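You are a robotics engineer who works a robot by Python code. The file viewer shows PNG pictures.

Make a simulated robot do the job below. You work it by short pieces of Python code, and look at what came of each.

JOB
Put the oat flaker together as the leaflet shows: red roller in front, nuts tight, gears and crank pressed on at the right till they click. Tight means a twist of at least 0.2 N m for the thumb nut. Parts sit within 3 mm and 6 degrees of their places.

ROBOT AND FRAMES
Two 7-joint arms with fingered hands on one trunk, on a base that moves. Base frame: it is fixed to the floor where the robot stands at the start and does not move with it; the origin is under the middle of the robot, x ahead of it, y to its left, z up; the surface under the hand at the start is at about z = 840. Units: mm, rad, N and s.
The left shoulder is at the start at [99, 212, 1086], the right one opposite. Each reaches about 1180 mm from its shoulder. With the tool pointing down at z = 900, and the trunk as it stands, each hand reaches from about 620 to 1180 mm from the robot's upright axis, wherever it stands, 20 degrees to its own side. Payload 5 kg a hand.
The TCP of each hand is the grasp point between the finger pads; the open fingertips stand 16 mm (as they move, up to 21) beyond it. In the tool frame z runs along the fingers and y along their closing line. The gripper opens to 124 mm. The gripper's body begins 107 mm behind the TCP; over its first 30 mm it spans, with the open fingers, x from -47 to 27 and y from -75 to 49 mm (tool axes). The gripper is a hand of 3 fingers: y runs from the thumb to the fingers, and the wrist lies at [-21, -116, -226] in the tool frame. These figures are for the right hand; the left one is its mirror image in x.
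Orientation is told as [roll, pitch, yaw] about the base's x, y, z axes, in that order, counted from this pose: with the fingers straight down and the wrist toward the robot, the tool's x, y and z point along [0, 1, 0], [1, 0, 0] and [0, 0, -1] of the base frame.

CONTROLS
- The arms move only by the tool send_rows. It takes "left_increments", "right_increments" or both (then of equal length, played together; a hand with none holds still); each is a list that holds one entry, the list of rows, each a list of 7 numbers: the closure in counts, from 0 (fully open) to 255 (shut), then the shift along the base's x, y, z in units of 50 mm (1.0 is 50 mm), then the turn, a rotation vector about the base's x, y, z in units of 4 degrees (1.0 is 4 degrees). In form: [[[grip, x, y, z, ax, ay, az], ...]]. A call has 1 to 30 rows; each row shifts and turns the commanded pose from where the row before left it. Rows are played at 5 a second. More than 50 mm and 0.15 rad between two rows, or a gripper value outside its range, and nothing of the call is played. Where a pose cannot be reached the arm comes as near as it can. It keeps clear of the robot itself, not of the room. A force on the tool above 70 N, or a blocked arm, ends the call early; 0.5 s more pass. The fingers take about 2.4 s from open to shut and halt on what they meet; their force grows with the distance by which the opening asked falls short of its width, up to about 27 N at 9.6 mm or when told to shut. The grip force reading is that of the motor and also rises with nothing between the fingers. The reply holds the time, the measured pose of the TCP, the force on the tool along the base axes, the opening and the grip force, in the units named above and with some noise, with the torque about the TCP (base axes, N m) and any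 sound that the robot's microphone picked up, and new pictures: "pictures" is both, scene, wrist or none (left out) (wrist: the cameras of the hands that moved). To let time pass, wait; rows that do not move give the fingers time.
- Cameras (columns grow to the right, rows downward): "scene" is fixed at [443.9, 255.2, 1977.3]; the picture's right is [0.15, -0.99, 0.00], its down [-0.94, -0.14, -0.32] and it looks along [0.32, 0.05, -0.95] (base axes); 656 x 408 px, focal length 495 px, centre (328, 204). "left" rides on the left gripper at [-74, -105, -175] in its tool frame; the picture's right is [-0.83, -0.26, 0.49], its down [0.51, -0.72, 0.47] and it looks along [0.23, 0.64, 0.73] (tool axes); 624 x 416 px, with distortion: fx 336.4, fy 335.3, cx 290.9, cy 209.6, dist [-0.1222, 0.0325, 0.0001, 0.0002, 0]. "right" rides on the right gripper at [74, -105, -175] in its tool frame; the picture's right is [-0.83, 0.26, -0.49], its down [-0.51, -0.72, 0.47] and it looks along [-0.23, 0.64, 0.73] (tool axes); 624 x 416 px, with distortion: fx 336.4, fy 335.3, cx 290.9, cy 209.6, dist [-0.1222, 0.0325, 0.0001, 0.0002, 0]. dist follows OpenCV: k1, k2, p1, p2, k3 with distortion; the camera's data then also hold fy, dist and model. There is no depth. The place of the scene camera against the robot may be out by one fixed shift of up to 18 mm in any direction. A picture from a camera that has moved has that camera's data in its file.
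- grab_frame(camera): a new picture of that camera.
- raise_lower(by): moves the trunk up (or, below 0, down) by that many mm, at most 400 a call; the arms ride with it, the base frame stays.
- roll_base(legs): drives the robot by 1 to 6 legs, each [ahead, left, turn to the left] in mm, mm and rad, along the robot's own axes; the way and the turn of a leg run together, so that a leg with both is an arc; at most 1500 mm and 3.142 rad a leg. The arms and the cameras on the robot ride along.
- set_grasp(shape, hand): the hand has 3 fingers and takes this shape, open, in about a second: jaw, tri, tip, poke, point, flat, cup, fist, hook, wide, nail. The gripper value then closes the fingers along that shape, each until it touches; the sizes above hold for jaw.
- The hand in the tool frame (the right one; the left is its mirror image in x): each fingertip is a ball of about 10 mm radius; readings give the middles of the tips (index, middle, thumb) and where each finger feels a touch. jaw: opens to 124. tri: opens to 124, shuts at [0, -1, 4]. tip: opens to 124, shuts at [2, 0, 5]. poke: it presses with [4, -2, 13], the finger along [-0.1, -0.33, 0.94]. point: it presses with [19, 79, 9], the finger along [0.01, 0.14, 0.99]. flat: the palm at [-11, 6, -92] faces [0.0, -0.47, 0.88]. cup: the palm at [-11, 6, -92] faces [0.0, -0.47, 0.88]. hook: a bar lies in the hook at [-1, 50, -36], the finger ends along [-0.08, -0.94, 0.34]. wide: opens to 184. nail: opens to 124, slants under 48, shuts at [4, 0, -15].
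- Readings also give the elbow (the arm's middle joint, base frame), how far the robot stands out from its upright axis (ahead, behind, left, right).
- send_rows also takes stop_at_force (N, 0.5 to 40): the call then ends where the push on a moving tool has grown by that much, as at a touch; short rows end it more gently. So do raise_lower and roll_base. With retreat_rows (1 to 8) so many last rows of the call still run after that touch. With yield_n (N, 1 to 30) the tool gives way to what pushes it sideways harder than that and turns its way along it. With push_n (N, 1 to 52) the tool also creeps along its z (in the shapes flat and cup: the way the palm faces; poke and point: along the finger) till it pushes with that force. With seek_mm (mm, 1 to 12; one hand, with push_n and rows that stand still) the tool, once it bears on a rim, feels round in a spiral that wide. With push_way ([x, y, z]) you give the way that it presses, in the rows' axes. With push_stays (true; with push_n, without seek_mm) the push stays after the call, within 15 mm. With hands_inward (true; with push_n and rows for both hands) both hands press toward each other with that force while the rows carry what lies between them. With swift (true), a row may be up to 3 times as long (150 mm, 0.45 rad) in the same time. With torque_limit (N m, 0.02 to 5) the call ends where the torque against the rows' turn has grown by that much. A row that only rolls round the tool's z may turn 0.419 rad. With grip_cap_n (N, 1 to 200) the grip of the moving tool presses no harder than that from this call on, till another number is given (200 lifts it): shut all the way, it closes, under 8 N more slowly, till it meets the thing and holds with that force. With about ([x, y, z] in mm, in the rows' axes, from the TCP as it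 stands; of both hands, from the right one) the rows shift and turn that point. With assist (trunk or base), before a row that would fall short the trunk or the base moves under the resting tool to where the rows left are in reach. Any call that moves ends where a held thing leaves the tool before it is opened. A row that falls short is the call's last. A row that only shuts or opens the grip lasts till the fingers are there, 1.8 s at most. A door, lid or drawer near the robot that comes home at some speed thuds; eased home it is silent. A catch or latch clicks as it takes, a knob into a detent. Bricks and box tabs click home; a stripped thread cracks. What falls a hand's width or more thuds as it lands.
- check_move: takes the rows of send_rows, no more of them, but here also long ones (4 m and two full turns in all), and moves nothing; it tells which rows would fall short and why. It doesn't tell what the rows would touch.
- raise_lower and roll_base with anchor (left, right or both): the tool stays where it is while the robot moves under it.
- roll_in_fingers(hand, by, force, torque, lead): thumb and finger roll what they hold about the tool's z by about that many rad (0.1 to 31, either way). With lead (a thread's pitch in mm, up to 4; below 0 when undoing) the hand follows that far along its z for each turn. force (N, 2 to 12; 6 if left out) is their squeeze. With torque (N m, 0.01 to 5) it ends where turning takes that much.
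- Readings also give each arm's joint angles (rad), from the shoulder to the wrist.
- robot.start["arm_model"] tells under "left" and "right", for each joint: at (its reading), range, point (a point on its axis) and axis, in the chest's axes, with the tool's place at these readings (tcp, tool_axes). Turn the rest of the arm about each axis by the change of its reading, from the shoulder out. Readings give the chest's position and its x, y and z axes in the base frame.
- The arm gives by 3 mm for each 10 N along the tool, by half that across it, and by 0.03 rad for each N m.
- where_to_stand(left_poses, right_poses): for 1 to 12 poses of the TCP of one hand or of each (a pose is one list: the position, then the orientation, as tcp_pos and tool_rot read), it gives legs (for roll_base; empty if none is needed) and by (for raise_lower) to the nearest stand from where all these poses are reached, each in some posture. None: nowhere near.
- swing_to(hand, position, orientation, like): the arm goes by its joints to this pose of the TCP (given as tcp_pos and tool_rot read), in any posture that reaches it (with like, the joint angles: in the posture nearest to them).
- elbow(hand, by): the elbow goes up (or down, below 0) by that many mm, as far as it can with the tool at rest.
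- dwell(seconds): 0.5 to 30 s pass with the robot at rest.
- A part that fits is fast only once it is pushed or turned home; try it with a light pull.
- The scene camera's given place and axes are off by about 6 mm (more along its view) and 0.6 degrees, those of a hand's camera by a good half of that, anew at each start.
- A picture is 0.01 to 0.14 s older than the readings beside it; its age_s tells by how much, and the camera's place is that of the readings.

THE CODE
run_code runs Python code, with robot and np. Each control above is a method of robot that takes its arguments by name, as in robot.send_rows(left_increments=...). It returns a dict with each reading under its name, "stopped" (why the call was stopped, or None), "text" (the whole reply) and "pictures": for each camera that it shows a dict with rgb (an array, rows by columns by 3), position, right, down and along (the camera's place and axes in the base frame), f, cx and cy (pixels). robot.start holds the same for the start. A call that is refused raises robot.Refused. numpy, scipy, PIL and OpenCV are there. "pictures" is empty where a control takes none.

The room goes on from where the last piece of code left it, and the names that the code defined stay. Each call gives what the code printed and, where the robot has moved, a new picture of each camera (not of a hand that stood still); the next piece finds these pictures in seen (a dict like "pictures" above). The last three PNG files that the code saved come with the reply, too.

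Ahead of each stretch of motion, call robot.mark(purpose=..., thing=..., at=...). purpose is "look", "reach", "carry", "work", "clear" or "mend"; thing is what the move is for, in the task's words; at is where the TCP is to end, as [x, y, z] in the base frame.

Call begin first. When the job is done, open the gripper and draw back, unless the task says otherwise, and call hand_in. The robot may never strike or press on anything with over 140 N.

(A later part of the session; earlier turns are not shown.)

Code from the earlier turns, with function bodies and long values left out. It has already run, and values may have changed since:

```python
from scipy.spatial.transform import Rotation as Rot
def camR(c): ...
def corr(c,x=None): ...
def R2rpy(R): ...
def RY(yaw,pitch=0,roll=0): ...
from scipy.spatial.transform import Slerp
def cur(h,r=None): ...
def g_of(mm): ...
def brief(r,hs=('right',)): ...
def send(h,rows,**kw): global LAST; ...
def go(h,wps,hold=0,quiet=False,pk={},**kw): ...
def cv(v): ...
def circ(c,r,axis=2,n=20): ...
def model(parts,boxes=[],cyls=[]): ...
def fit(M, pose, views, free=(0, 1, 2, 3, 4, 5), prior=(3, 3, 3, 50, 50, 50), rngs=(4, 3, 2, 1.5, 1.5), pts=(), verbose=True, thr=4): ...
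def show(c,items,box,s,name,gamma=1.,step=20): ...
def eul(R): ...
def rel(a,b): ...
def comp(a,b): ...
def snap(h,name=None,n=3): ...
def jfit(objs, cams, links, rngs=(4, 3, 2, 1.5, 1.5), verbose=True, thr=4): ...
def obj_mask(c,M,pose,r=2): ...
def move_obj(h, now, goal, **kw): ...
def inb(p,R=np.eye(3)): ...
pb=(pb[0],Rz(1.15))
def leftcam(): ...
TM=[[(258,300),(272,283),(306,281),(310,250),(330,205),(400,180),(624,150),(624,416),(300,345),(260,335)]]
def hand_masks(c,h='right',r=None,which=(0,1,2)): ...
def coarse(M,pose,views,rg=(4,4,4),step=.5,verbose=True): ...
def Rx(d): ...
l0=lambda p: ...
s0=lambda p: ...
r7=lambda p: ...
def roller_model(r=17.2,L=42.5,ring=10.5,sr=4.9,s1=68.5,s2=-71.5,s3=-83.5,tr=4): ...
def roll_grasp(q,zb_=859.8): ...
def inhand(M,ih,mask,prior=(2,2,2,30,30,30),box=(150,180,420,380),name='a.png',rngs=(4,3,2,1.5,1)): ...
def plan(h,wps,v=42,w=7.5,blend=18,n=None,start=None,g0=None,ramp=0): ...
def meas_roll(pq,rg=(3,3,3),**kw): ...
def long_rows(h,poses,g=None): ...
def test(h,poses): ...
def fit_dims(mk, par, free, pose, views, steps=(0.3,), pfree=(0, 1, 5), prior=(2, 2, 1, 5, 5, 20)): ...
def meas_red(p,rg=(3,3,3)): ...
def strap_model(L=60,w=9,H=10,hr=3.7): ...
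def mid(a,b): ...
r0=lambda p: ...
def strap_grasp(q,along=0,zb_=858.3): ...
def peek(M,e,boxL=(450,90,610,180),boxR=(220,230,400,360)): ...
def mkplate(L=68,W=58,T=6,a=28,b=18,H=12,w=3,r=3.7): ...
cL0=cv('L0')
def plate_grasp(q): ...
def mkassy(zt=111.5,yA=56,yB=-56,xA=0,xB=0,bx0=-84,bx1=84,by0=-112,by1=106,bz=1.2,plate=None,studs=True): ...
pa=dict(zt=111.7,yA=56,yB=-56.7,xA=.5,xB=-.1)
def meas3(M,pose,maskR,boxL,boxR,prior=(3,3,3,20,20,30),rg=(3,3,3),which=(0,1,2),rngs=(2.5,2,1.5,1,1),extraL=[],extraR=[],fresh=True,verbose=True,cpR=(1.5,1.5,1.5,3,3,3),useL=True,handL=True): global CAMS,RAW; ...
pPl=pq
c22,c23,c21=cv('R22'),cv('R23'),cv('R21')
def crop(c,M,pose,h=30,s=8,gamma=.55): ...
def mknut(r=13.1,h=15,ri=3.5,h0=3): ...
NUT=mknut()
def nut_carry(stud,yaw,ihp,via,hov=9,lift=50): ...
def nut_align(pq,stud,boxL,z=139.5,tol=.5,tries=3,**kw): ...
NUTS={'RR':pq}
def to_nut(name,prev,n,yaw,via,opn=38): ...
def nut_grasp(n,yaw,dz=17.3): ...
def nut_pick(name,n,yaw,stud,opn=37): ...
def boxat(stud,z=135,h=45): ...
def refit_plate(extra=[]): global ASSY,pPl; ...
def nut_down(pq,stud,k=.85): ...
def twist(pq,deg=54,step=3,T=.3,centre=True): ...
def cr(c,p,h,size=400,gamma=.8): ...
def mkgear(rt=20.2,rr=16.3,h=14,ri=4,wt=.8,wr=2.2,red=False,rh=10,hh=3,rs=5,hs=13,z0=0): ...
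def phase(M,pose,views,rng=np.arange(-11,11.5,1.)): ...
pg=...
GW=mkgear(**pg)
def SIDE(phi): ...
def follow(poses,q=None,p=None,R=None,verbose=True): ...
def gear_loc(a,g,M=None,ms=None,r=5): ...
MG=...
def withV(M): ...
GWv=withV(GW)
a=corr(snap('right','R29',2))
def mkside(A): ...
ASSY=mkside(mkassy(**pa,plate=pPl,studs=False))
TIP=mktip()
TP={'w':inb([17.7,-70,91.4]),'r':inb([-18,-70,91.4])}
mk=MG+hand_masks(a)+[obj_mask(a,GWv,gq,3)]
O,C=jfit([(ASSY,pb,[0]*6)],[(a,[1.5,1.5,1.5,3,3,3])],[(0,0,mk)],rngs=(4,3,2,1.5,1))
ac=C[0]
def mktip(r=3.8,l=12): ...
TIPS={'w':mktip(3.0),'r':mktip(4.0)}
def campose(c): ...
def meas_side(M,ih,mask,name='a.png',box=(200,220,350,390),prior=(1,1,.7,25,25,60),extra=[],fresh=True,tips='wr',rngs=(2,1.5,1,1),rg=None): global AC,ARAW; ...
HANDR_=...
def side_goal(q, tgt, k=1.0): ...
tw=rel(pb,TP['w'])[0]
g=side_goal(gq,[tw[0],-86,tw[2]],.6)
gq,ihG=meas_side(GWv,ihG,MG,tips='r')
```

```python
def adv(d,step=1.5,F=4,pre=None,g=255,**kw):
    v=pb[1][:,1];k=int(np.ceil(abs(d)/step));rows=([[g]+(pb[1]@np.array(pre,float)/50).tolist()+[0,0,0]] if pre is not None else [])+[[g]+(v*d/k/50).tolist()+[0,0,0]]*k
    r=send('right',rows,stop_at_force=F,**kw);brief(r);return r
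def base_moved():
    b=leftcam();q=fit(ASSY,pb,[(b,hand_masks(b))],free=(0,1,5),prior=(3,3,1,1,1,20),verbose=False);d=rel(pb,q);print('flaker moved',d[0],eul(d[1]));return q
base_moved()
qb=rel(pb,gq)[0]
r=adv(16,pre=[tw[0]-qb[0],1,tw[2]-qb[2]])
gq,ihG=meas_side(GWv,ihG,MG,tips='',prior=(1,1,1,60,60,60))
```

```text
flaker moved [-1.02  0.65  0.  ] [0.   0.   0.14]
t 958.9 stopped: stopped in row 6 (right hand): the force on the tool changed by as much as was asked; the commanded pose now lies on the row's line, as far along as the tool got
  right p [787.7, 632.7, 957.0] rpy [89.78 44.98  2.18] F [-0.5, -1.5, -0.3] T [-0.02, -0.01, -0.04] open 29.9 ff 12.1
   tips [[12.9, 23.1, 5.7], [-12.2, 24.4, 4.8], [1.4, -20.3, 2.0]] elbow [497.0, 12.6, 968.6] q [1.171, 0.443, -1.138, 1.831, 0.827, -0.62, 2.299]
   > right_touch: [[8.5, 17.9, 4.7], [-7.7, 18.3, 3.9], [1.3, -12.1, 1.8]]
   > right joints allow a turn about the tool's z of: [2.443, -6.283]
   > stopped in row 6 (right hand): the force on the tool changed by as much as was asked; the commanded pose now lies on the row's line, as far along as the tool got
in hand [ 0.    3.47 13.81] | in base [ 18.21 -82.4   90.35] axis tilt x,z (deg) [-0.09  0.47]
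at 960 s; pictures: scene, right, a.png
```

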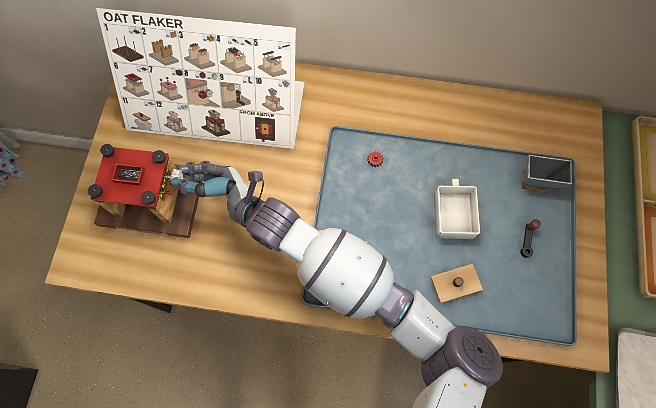

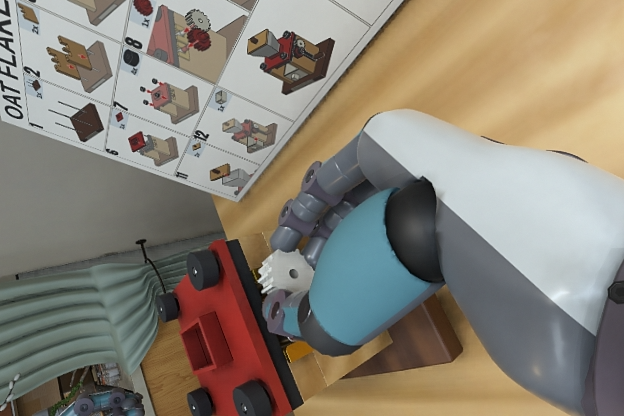

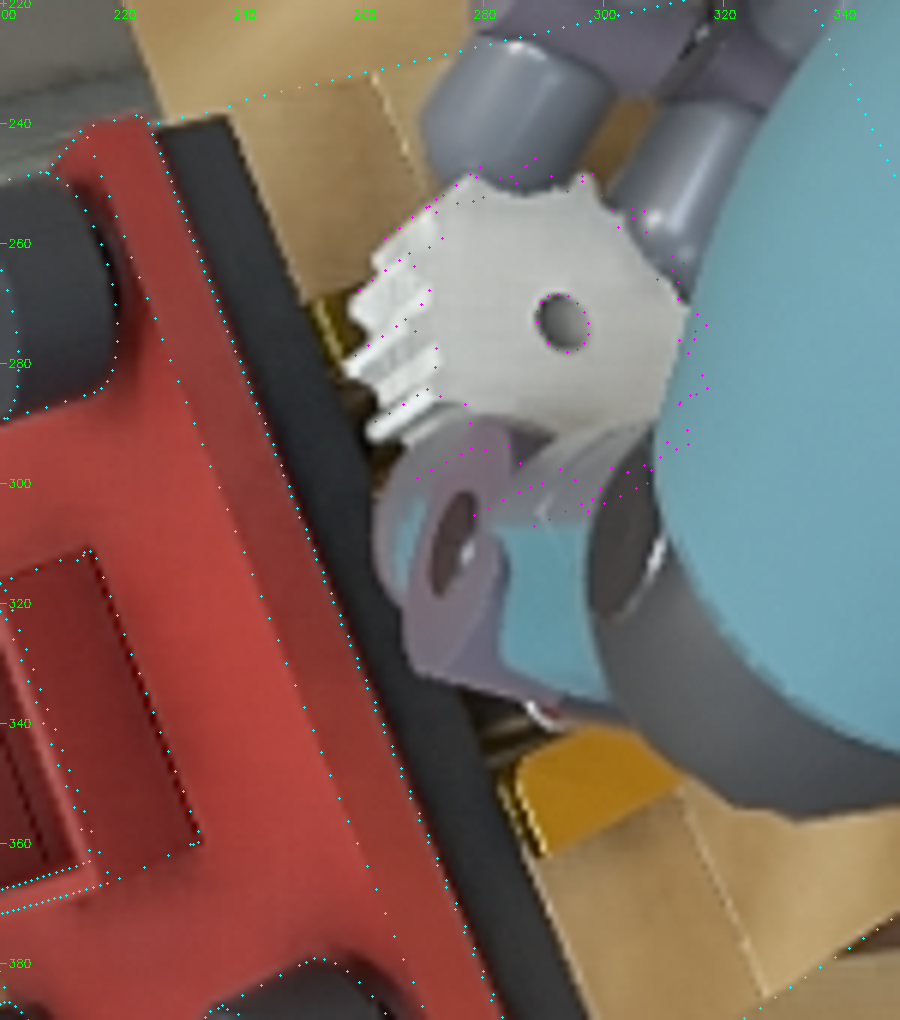

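```python
robot.mark(purpose='work',thing='white gear',at=(cur('right')[0]+[0,12,0]).tolist())
r=send('right',[[255,0,0,0,0,0,0]]*2,push_n=10,seek_mm=3,grip_cap_n=20,push_way=pb[1][:,1].tolist());brief(r)
gq,ihG=meas_side(GWv,ihG,MG,tips='',prior=(1.5,1.5,2,60,60,60),rg=(2,2,2))
base_moved();
```

```text
t 966.7 stopped: stopped in row 2 (right hand): it sank and bears again, or is held from two sides; the commanded pose is now the measured one
  right p [787.9, 645.4, 959.8] rpy [88.98 45.32  0.29] F [-0.1, -3.3, 0.0] T [-0.07, 0.01, -0.03] open 29.5 ff 20.4
   tips [[12.9, 23.1, 5.7], [-12.4, 25.3, 3.9], [1.2, -20.4, 1.8]] elbow [496.6, 33.3, 956.7] q [1.145, 0.403, -1.105, 1.834, 0.764, -0.675, 2.332]
   > left_mean force: [0.0, 0.0, -0.01]
   > right_mean force: [0.09, -3.87, -0.16]
   > right_touch: [[7.9, 18.4, 4.9], [-8.9, 19.1, 4.1], [0.2, -11.9, 2.3]]
   > right joints allow a turn about the tool's z of: [2.443, -6.283]
   > the right tool went since the first touch: [-0.4, 12.9, 2.7]
   > heard: snap
   > stopped in row 2 (right hand): it sank and bears again, or is held from two sides; the commanded pose is now the measured one
in hand [-0.38  4.15 13.78] | in base [ 18.66 -69.48  92.25] axis tilt x,z (deg) [1.18 0.09]
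flaker moved [-1.18  1.19  0.  ] [0.   0.   0.12]
at 969 s; pictures: scene, right, a.png
```

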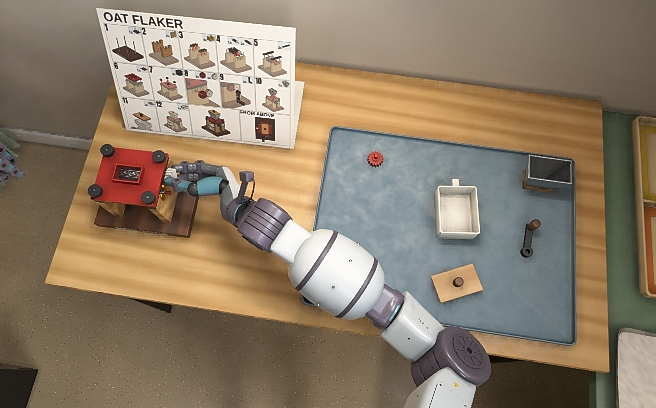

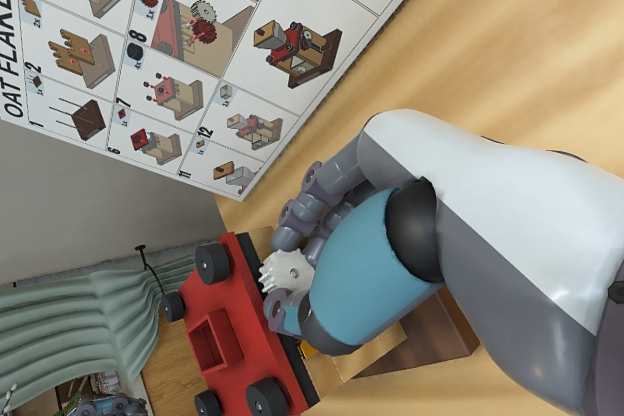

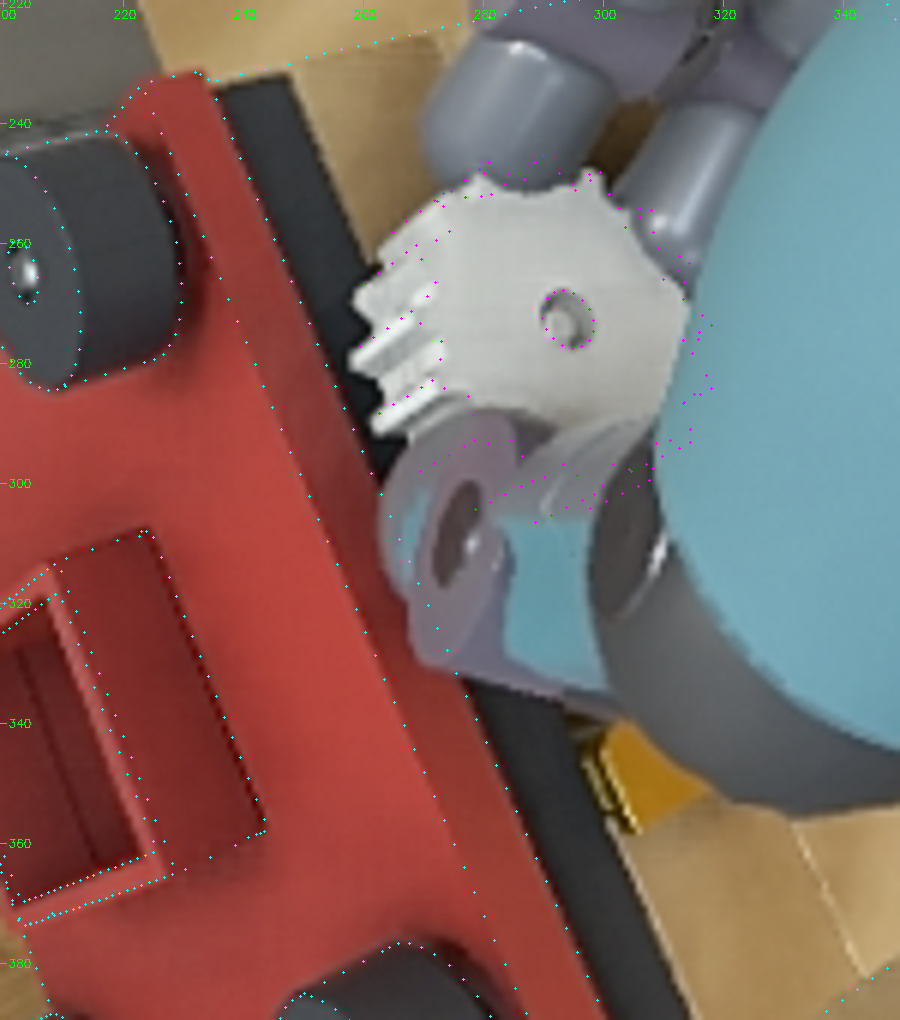

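```python
v=pb[1][:,1]
r=send('right',[[255]+(-v*1.2/50).tolist()+[0,0,0]]);print(r['right_force'],r['right_tcp_pos'])
r=adv(-4,step=1,F=4)
gq,ihG=meas_side(GWv,ihG,MG,tips='',prior=(1.5,1.5,2,60,60,60),rg=(2,2,2))
```

```text
[-0.5, -2.3, -0.6] [788.4, 645.2, 959.7]
t 972.9 stopped: None
  right p [788.3, 642.6, 960.4] rpy [88.98 45.09  0.29] F [2.7, 2.8, -0.7] T [-0.05, 0.01, -0.02] open 29.4 ff 20.1
   tips [[12.9, 23.1, 5.7], [-12.4, 25.3, 3.9], [1.2, -20.4, 1.8]] elbow [492.4, 29.8, 958.4] q [1.143, 0.408, -1.105, 1.84, 0.766, -0.674, 2.328]
   > right_touch: [[7.7, 18.3, 4.8], [-9.2, 18.7, 3.5], [0.9, -12.1, 2.3]]
   > right joints allow a turn about the tool's z of: [2.443, -6.283]
in hand [-0.16  4.81 14.83] | in base [ 18.39 -70.38  91.75] axis tilt x,z (deg) [ 2.19 -0.43]
at 974 s; pictures: scene, a.png
```

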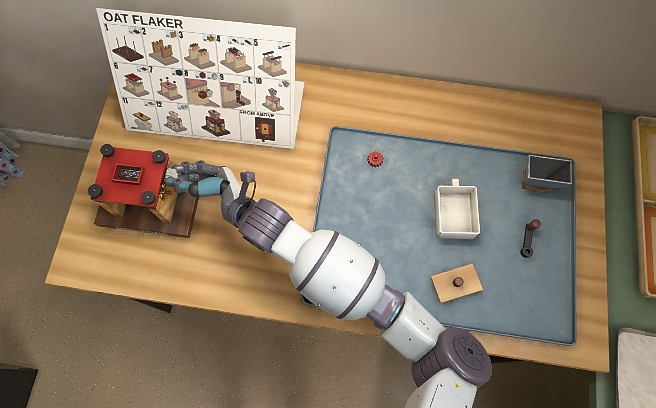

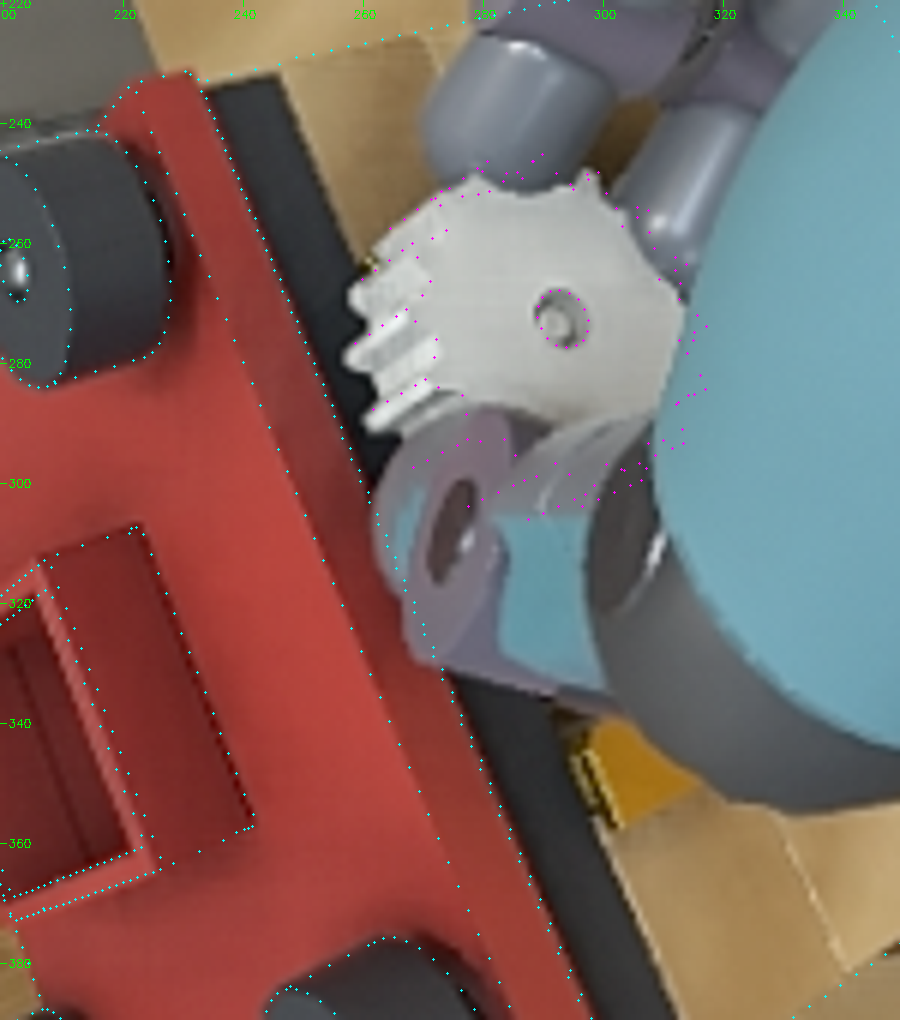

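```python
gW=gq
pr=dict(pg,red=True,rh=9.5,hh=3,rs=5,hs=12.3)
GR=mkgear(**pr)
gr=(np.array([943.5,221.1,847.2]),np.eye(3))
m22=hand_masks(c22,r={'right_fingertips':c22['tips'].tolist(),'right_tcp_pos':c22['tool'][0],'right_tool_rot':R2rpy(c22['tool'][1])})
gr=phase(GR,gr,[(c22,m22)]);gr=fit(GR,gr,[(c22,m22)],free=(0,1,5),rngs=(2,1.5,1,1))
pr=fit_dims(mkgear,pr,['rh','hh','rs','hs'],gr,[(c22,m22),(cL0,[]),(cv('R13'),[])],pfree=(0,1,5));GR=mkgear(**pr);GRv=withV(GR)
gr=fit(GRv,gr,[(c22,m22)],free=(0,1,5),rngs=(1.5,1,1));print(gr[0],eul(gr[1]))
show(c22,[(GRv,gr)],(260,142,316,196),14,'a.png',.7)
def tooth_angle(q,toward):
    x=rel(pb,q)[1][:,0];return (np.degrees(np.arctan2(x[2],x[0]*toward))+11.25)%22.5-11.25
aw=tooth_angle(gW,-1);print('white tooth',aw)
for yaw in np.arange(-46,-22,2.):
    q=(np.zeros(3),SIDE(86)@RY(yaw).T@gr[1]);print(yaw,round((tooth_angle(q,1)-aw)%22.5-11.25,1),end=' | ')
```

```text
phase 10.0 41.3 min 11.5
fit dx [ -0.07  -0.14   0.     0.     0.   -16.62] sd [ 0.15  0.11 10.38] n [107] med px 0.27
{'rt': np.float64(19.08), 'rr': np.float64(16.25), 'ri': np.float64(3.23), 'wt': np.float64(0.85), 'wr': np.float64(2.05), 'red': 1, 'rh': np.float64(8.76), 'hh': np.float64(4.1), 'rs': np.float64(4.71), 'hs': np.float64(11.05)} [[943.3, 221.0, 847.2], [944.7, 220.5, 847.2], [945.1, 218.7, 847.2]]
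fit dx [-0.12  0.07  0.    0.    0.   -1.57] sd [0.11 0.07 8.27] n [144] med px 0.17
[943.3  221.03 847.2 ] [0.   0.   8.96]
white tooth -3.821611333639993
-46.0 6.5 | -44.0 4.5 | -42.0 2.5 | -40.0 0.5 | -38.0 -1.5 | -36.0 -3.5 | -34.0 -5.5 | -32.0 -7.5 | -30.0 -9.5 | -28.0 11.0 | -26.0 9.0 | -24.0 7.0 |
at 974 s; pictures: a.png
```

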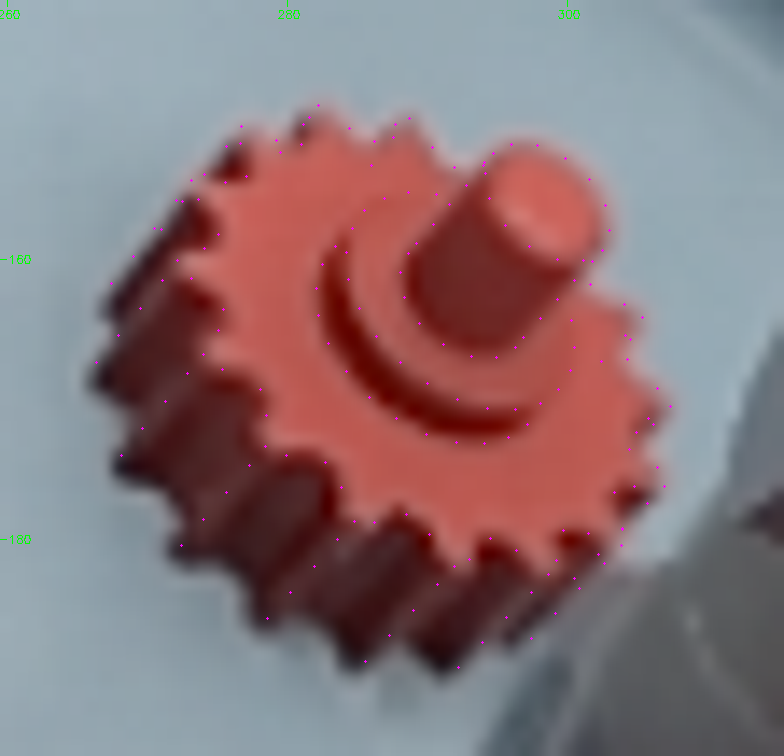

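```python
p0,R0=cur('right')
robot.mark(purpose='clear',thing='white gear',at=(p0-v*50).tolist())
r=send('right',[[g_of(42),0,0,0,0,0,0]]);print(r['right_opening'],r['right_force'],r.get('right_touch'))
R=RY(-39.5);gp=np.r_[gr[0][:2],862.]-R@[0,1,0]
robot.mark(purpose='reach',thing='red gear',at=gp.tolist())
r=go('right',[(p0-v*50,None,g_of(44))],pk=dict(n=3),quiet=True)
a=corr(snap('right','R30',2))
sl=Slerp([0,1],Rot.from_matrix([R0,R]))
r=go('right',[(np.array([850,400,985.]),sl(.5).as_matrix(),g_of(52)),(gp+[-10,20,85],R),(gp+[0,0,30],R)],pk=dict(v=44,blend=20),hold=1)
O,C=jfit([(ASSY,pb,[0]*6),(TIPS['r'],TP['r'],[0]*6)],[(a,[2,2,2,3,3,3])],[(i,0,HANDR_+TM+[obj_mask(a,GWv,gW,3)]) for i in (0,1)],rngs=(4,3,2,1.5,1),verbose=False);a30=C[0]
q=phase(GW,gW,[(a30,TM)]);q=fit(GWv,q,[(a30,TM)],prior=(.5,1.5,.4,10,200,10),rngs=(2,1.5,1,1));print(rel(pb,q)[0],tooth_angle(q,-1));gW=q
show(a30,[(GWv,gW),(ASSY,pb),(TIPS['r'],TP['r'])],(200,240,330,380),6.5,'b.png',.9)
a=corr(snap('right',None,2));MO=hand_masks(a)+TM
gr=coarse(GRv,gr,[(a,MO)],(4,4,0));gr=fit(GRv,gr,[(a,MO)],free=(0,1,5),rngs=(1.5,1,1));print(gr[0],eul(gr[1]))
show(a,[(GRv,gr)],(220,230,340,350),7,'a.png',.7)
```

```text
41.7 [0.2, 0.1, -0.3] None
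t 981.2 stopped: None
  right p [942.7, 222.3, 891.0] rpy [ -0.29   0.34 -39.65] F [0.1, -0.6, -0.2] T [-0.02, 0.02, -0.01] open 50.4 ff 0.0
   tips [[11.6, 35.1, 5.2], [-12.0, 35.3, 5.6], [0.1, -35.9, 3.1]] elbow [569.0, -68.7, 1175.4] q [1.709, 0.635, -1.532, 1.616, 0.71, -1.548, 1.717]
   > right joints allow a turn about the tool's z of: [1.571, -4.189]
  phase 2.0 26.6 min 6.8
fit dx [ 0.29  0.77 -0.13 -0.26 11.23 -0.22] sd [0.17 0.74 0.42 9.16 8.19 8.99] n [74] med px 0.255
[ 18.69 -69.61  91.61] -5.179455263442378
  coarse [ 3.  -0.5  0. ] score 52.3 next 47.1 [2.  1.5 0. ]
fit dx [-0.28  0.07  0.    0.    0.   -3.66] sd [0.08 0.09 7.29] n [97] med px 0.165
[946.03 220.6  847.2 ] [0.   0.   8.75]
at 983 s; pictures: scene, right, b.png, a.png
```

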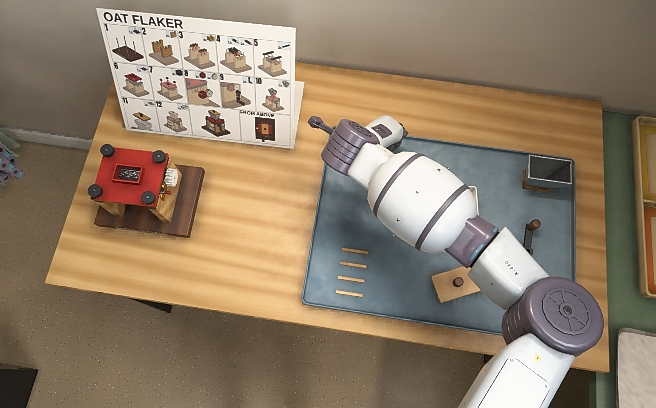

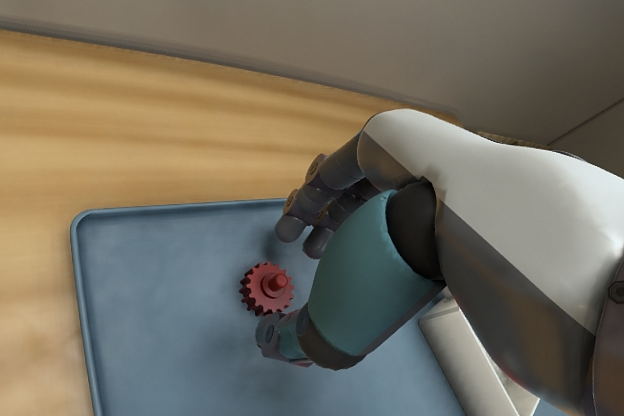

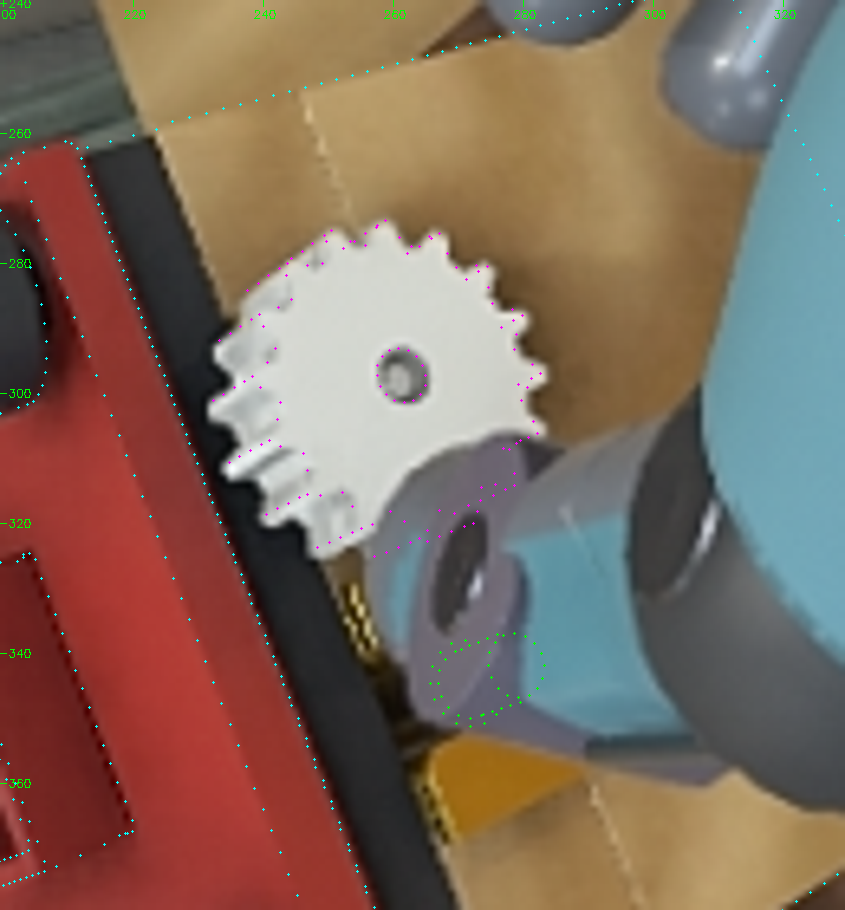

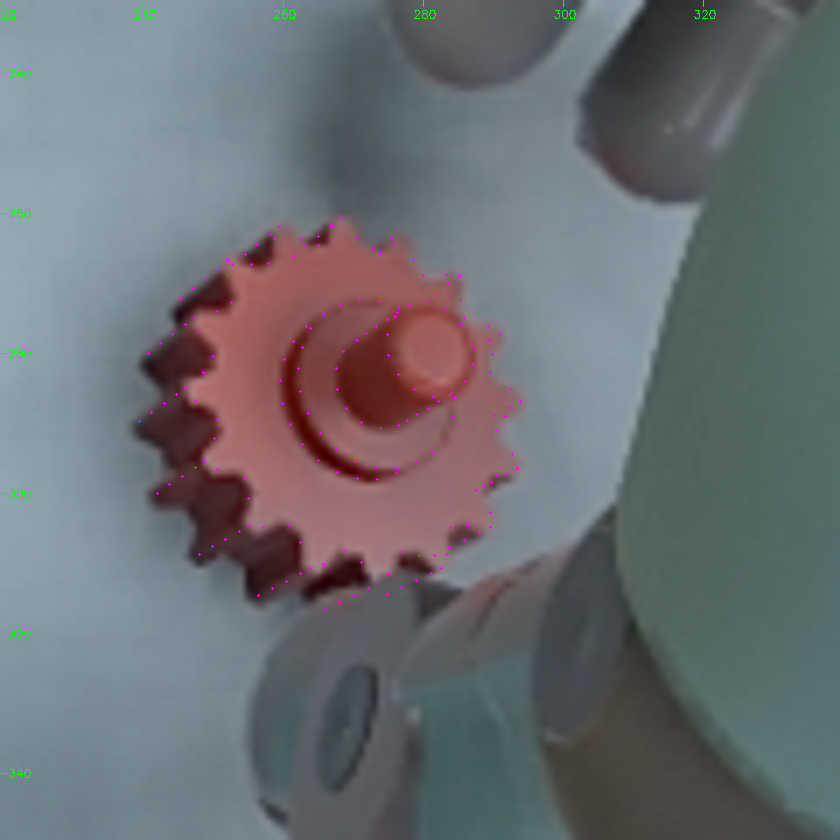

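```python
R=RY(-38.5);gp=np.r_[gr[0][:2],862.3]-R@[0,0,0]
robot.mark(purpose='reach',thing='red gear',at=gp.tolist())
r=go('right',[(gp+[0,0,8],R,g_of(50))],pk=dict(n=2),quiet=True)
r=go('right',[(gp-[0,0,2.5],R,g_of(50))],pk=dict(n=5),stop_at_force=2.5,quiet=True);print(r['stopped'],r['right_force'],r['right_tcp_pos'],r.get('right_touch'))
a=corr(snap('right',None,1));MO=hand_masks(a)+TM
q=coarse(GRv,gr,[(a,MO)],(4,4,0));q=fit(GRv,q,[(a,MO)],free=(0,1,2,5),prior=(1,1,1.5,1,1,100),rngs=(1.5,1,1));h=rel(cur('right'),q)[0];print('gear in tool',h)
show(a,[(GRv,q)],(220,210,360,350),6,'a.png',.7)
```

```text
stopped in row 5 (right hand): the force on the tool changed by as much as was asked; the commanded pose now lies on the row's line, as far along as the tool got [0.8, -0.5, 0.3] [946.5, 220.6, 861.1] [[17.9, 36.8, 15.2], None, None]
  coarse [0. 0. 0.] score 50.9 next 39.5 [-1.   1.5  0. ]
fit dx [-0.34  0.08  0.14  0.    0.   10.56] sd [0.24 0.54 0.81 7.62] n [85] med px 0.17
gear in tool [-0.48 -0.71 13.76]
at 986 s; pictures: scene, right, a.png
```

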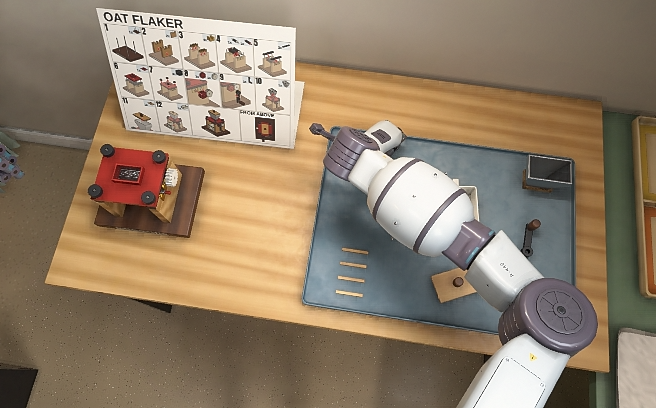

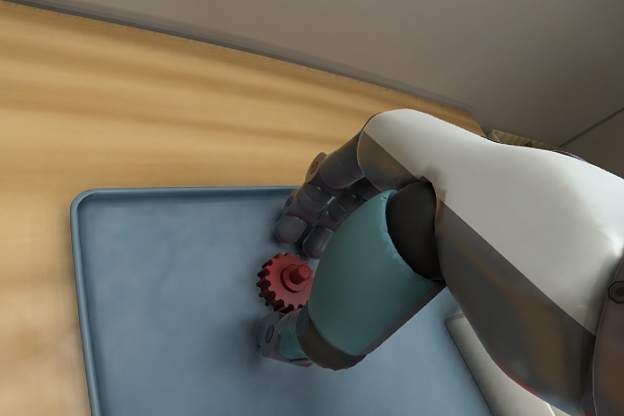

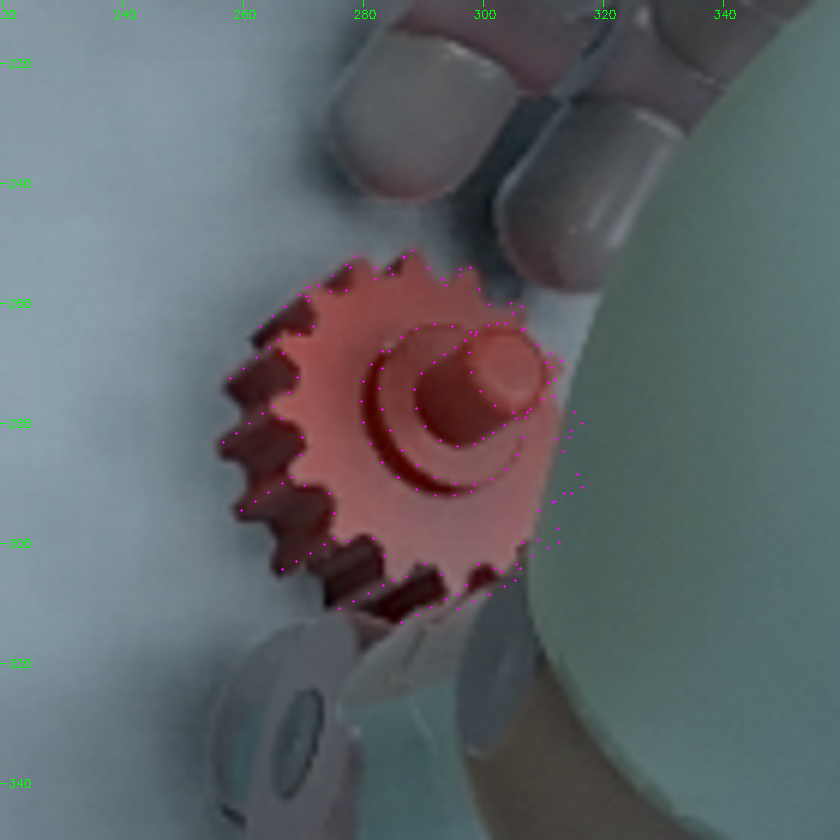

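```python
r=send('right',[[255,0,0,0,0,0,0],[255,0,0,0,0,0,0]],grip_cap_n=12);brief(r)
robot.mark(purpose='carry',thing='red gear',at=inb([-18,-84,91.4])[0].tolist())
ih0=rel(cur('right'),q)
r=go('right',[(cur('right')[0]+[0,0,25],None,255)],pk=dict(n=3),quiet=True);print(r['right_opening'],r.get('right_touch'))
a=corr(snap('right',None,2))
MG2=[np.array([(272,247),(268,238),(282,205),(460,190),(460,290),(365,355),(335,365),(300,358),(262,347),(259,305),(268,292),(283,288),(308,289),(314,270),(303,256),(296,253),(282,254)],np.float32)]
q=comp(cur('right'),(np.array([0,2,13.9]),ih0[1]));q=coarse(GRv,q,[(a,MG2)],(3,3,0));q=phase(GR,q,[(a,MG2)])
q=fit(GRv,q,[(a,MG2)],prior=(1.5,1.5,.8,50,50,100),rngs=(1.5,1.2,1,1));ihR=rel(cur('right'),q);print(ihR[0],eul(q[1]))
show(a,[(GRv,q)],(240,230,330,310),10,'a.png',.7)
```

```text
t 990.0 stopped: None
  right p [946.8, 219.5, 861.2] rpy [  0.17  -0.11 -38.73] F [0.9, -0.7, 0.8] T [0.0, 0.01, 0.0] open 24.7 ff 8.1
   tips [[11.8, 19.5, 5.5], [-12.6, 20.5, 5.2], [0.2, -26.6, 4.1]] elbow [567.6, -63.5, 1164.2] q [1.684, 0.63, -1.555, 1.59, 0.681, -1.492, 1.721]
   > left_mean force: [0.01, -0.07, -0.12]
   > right_mean force: [0.01, -0.14, 0.49]
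   > right_touch: [[7.3, 13.1, 4.4], [-7.6, 12.8, 5.7], [1.3, -18.8, 3.9]]
   > right joints allow a turn about the tool's z of: [1.745, -4.014]
23.9 [[8.7, 12.6, 5.1], [-7.9, 13.2, 4.7], [1.3, -17.6, 3.0]]
  coarse [-3.   1.5  0. ] score 43.0 next 35.6 [-3.  -0.5  0. ]
  phase 2.0 10.4 min 2.7
fit dx [-0.12  0.84 -0.11  2.96  5.34 -1.05] sd [ 0.27  0.5   0.65 10.89 10.2   8.48] n [99] med px 0.185
[-0.13 -1.9  14.  ] [ 0.23  0.27 11.29]
at 992 s; pictures: scene, right, a.png
```

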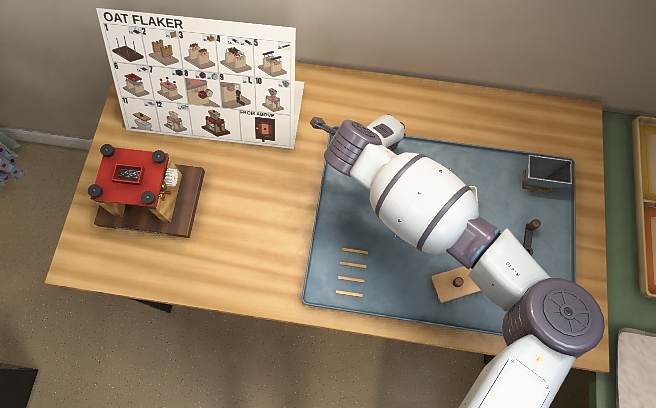

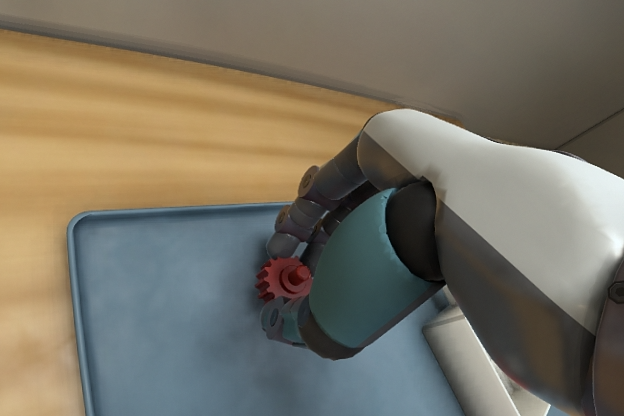

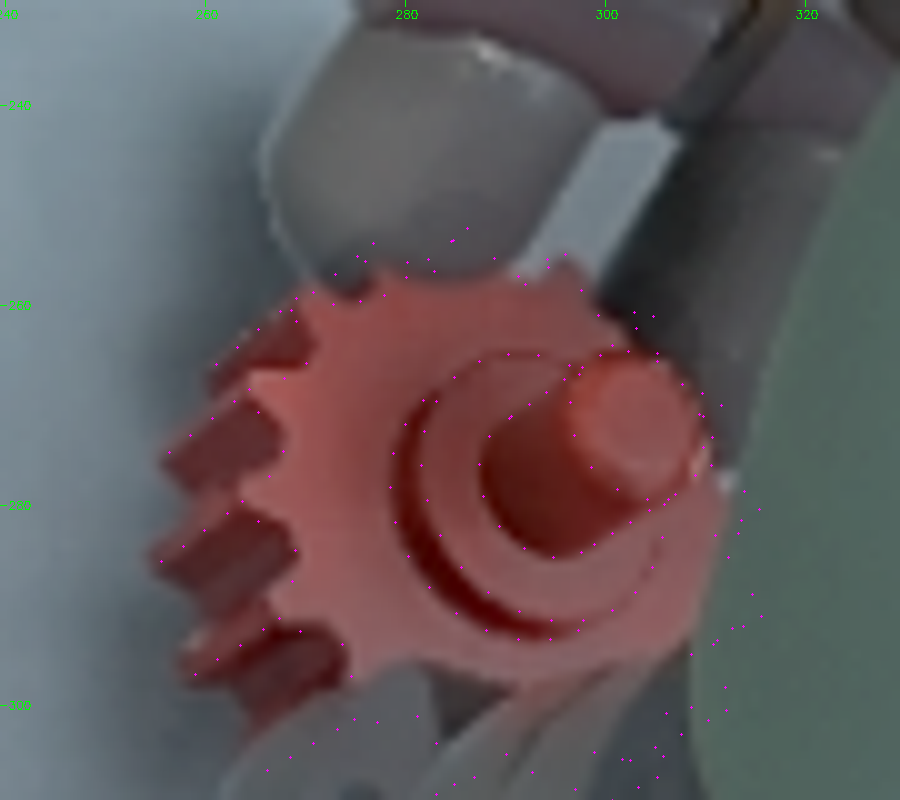

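```python
aw=tooth_angle(gW,-1)
def mesh_err(q): return (tooth_angle(q,1)-aw)%22.5-11.25
for phi in (82,84,86,88,90): print(phi,round(mesh_err((np.zeros(3),SIDE(phi)@ihR[1])),1),end=' | ')
tr=rel(pb,TP['r'])[0]
phi=min((84,85,86,87,88),key=lambda p:abs(mesh_err((np.zeros(3),SIDE(p)@ihR[1]))))
R=SIDE(phi);tp=inb([tr[0],-82-40,91.4])[0]-R@ihR[0];print(phi,tp)
p0,R0=cur('right');sl=Slerp([0,1],Rot.from_matrix([R0,R]))
r=go('right',[(p0+[-25,20,45],sl(.12).as_matrix(),255),(tp+[15,-80,12],sl(.9).as_matrix()),(tp,R)],pk=dict(v=40,blend=20,ramp=2),hold=1)
MG2=[np.array([(268,255),(264,242),(280,205),(460,190),(460,290),(365,355),(335,365),(300,358),(260,350),(257,308),(268,298),(281,293),(305,292),(312,277),(303,261),(296,257),(282,259)],np.float32)]
gq,ihR=meas_side(GRv,ihR,MG2,tips='r',extra=[(GWv,gW)]);print('mesh',mesh_err(gq))
```

```text
82 7.0 | 84 5.0 | 86 3.0 | 88 1.0 | 90 -1.0 | 88 [756.07 592.67 954.58]
t 997.9 stopped: None
  right p [756.2, 594.1, 953.3] rpy [85.71 87.49 -3.09] F [-0.4, 0.9, -0.2] T [-0.03, 0.0, -0.01] open 23.2 ff 12.3
   tips [[12.7, 18.5, 5.0], [-13.6, 20.0, 4.5], [-0.3, -25.8, 3.3]] elbow [504.2, -2.2, 985.5] q [1.211, 0.476, -1.051, 1.826, 1.389, -0.993, 2.524]
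   > right_touch: [[7.5, 13.4, 5.1], [-9.5, 13.1, 4.8], [0.2, -17.7, 3.8]]
   > right joints allow a turn about the tool's z of: [1.745, -6.283]
in hand [-0.95 -1.5  13.94] | in base [ -17.2  -120.56   91.17] axis tilt x,z (deg) [-2.15  0.11]
mesh 1.2538186791946728
at 999 s; pictures: scene, right, a.png
```

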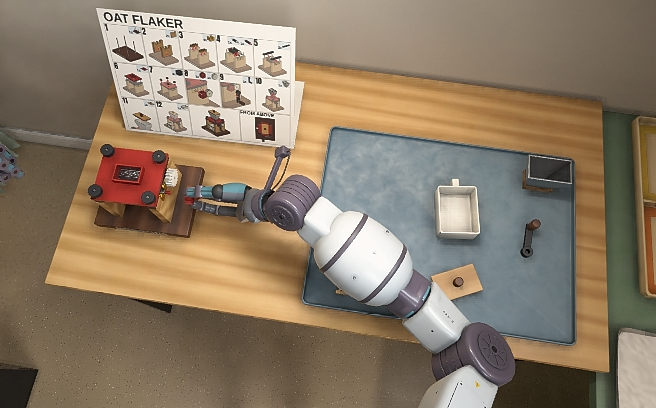

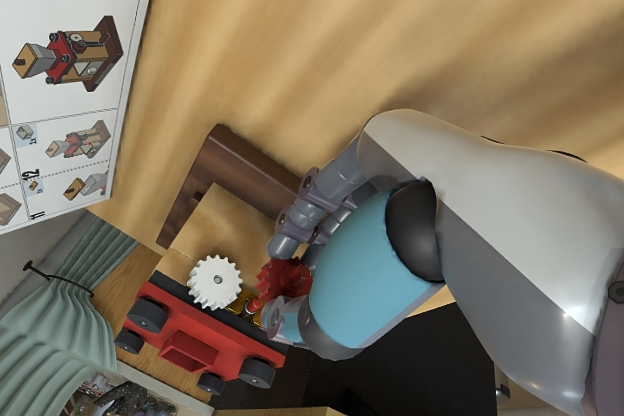

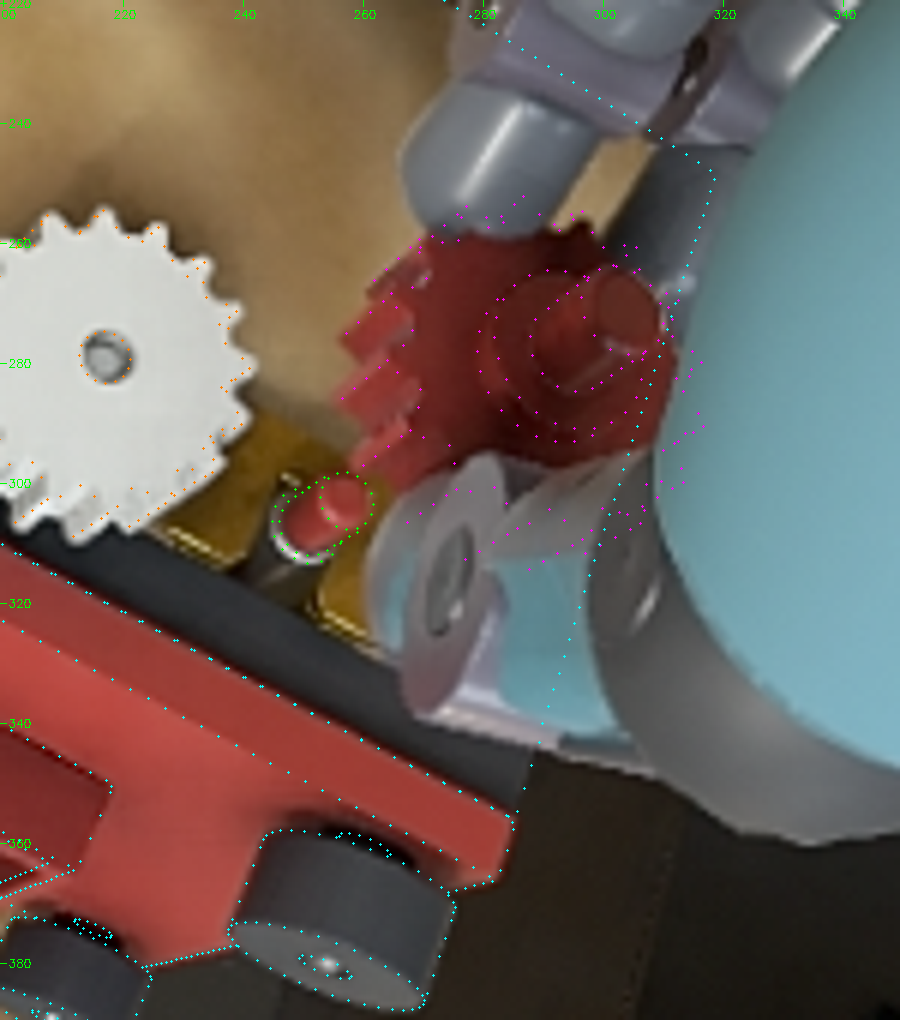

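```python
g=side_goal(gq,[tr[0]+.3,-86.5,91.9],.5)
r=go('right',[move_obj('right',gq,g)],pk=dict(n=4,ramp=1),hold=1)
gq,ihR=meas_side(GRv,ihR,MG2,tips='',extra=[(GWv,gW)]);print('mesh',mesh_err(gq))
```

```text
t 1001.9 stopped: None
  right p [755.3, 625.5, 954.7] rpy [85.2  87.72 -4.24] F [-0.9, 0.2, -0.1] T [-0.01, 0.02, 0.01] open 23.2 ff 11.8
   tips [[12.7, 18.5, 5.0], [-13.6, 20.0, 4.5], [-0.3, -25.8, 3.3]] elbow [514.9, 22.6, 984.8] q [1.223, 0.422, -1.079, 1.806, 1.333, -0.977, 2.583]
   > right_touch: [[8.3, 13.3, 5.4], [-9.1, 13.5, 4.5], [0.1, -17.5, 2.8]]
   > right joints allow a turn about the tool's z of: [1.745, -6.283]
in hand [-0.53 -1.39 13.95] | in base [-16.69 -88.13  91.37] axis tilt x,z (deg) [-0.86 -0.3 ]
mesh 2.247424772778622
at 1003 s; pictures: scene, right, a.png
```

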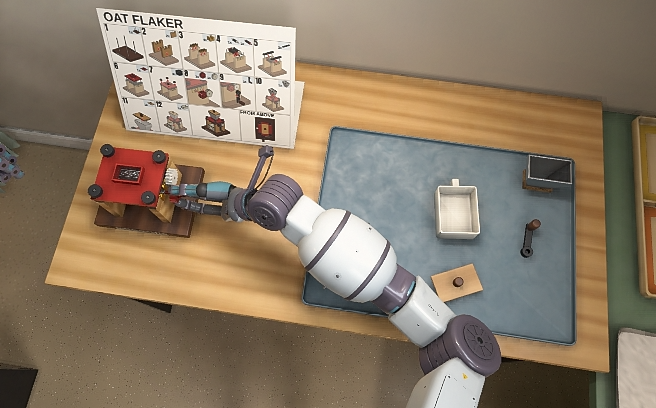

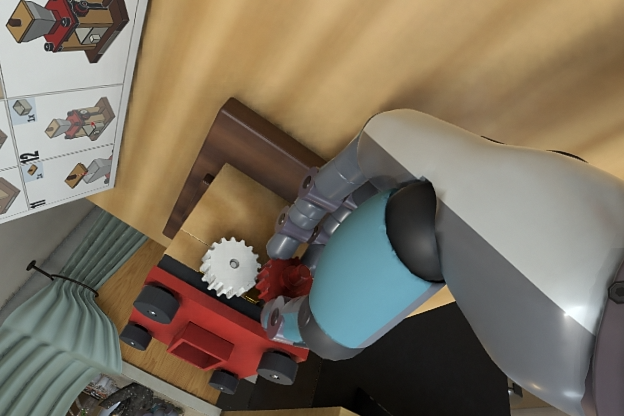

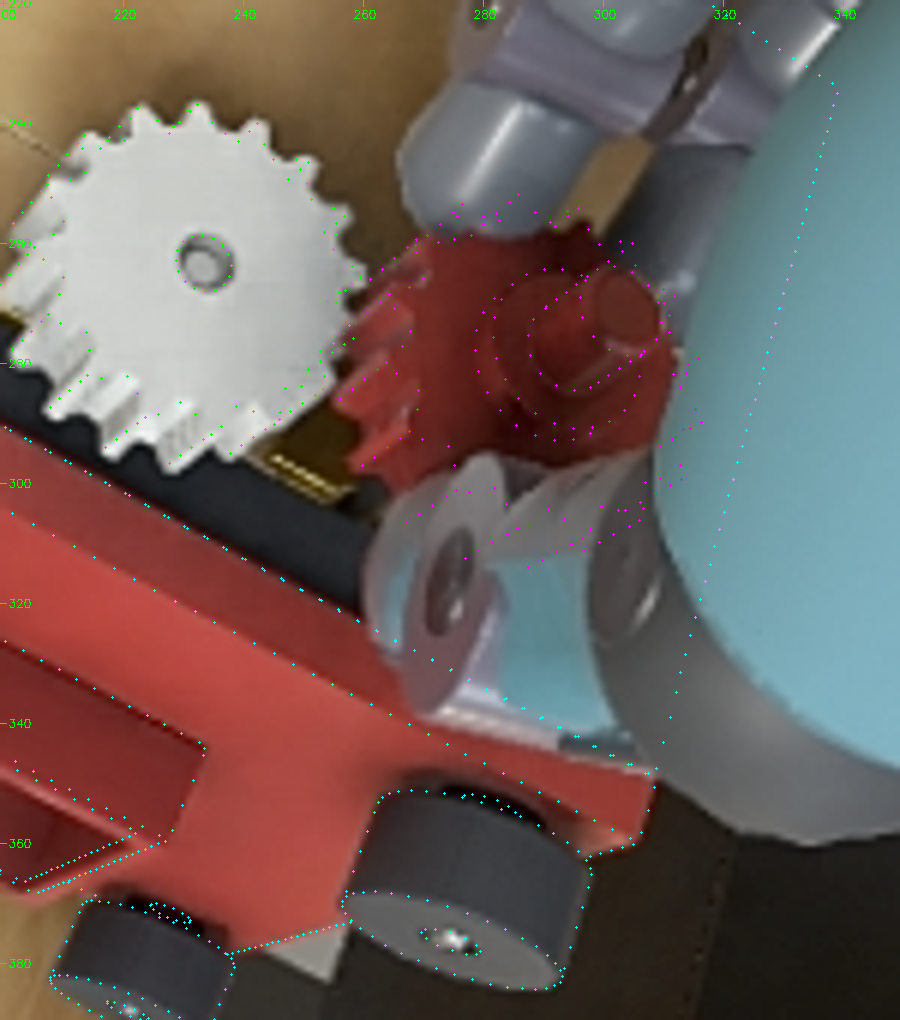

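```python
robot.mark(purpose='work',thing='red gear',at=(cur('right')[0]+[0,18,0]).tolist())
qb=rel(pb,gq)[0];d=pb[1]@[tr[0]+.3-qb[0],2.5,92.0-qb[2]]
rows=[[255]+(d/50).tolist()+(v*2/4).tolist()]+[[255]+(v*1.5/50).tolist()+[0,0,0]]*8
r=send('right',rows,stop_at_force=4,grip_cap_n=20);brief(r)
gq,ihR=meas_side(GRv,ihR,MG2,tips='',extra=[(GWv,gW)],prior=(1,1,1,40,40,60));print('mesh',mesh_err(gq))
```

```text
t 1005.0 stopped: None
  right p [754.9, 640.3, 954.6] rpy [ 48.87  89.67 -40.79] F [0.8, -0.5, -0.2] T [-0.03, -0.03, 0.01] open 22.2 ff 20.6
   tips [[12.7, 18.5, 5.0], [-13.0, 18.9, 5.4], [-0.2, -25.3, 3.4]] elbow [524.0, 36.0, 983.9] q [1.23, 0.393, -1.08, 1.787, 1.34, -0.993, 2.613]
   > right_touch: [[9.8, 13.3, 5.4], [-9.2, 12.5, 5.0], [0.9, -17.3, 3.2]]
   > right joints allow a turn about the tool's z of: [1.571, -6.283]
in hand [-0.5  -1.26 14.14] | in base [-17.86 -73.19  92.1 ] axis tilt x,z (deg) [-1.42 -0.06]
mesh -2.470143710009083
at 1006 s; pictures: scene, right, a.png
```

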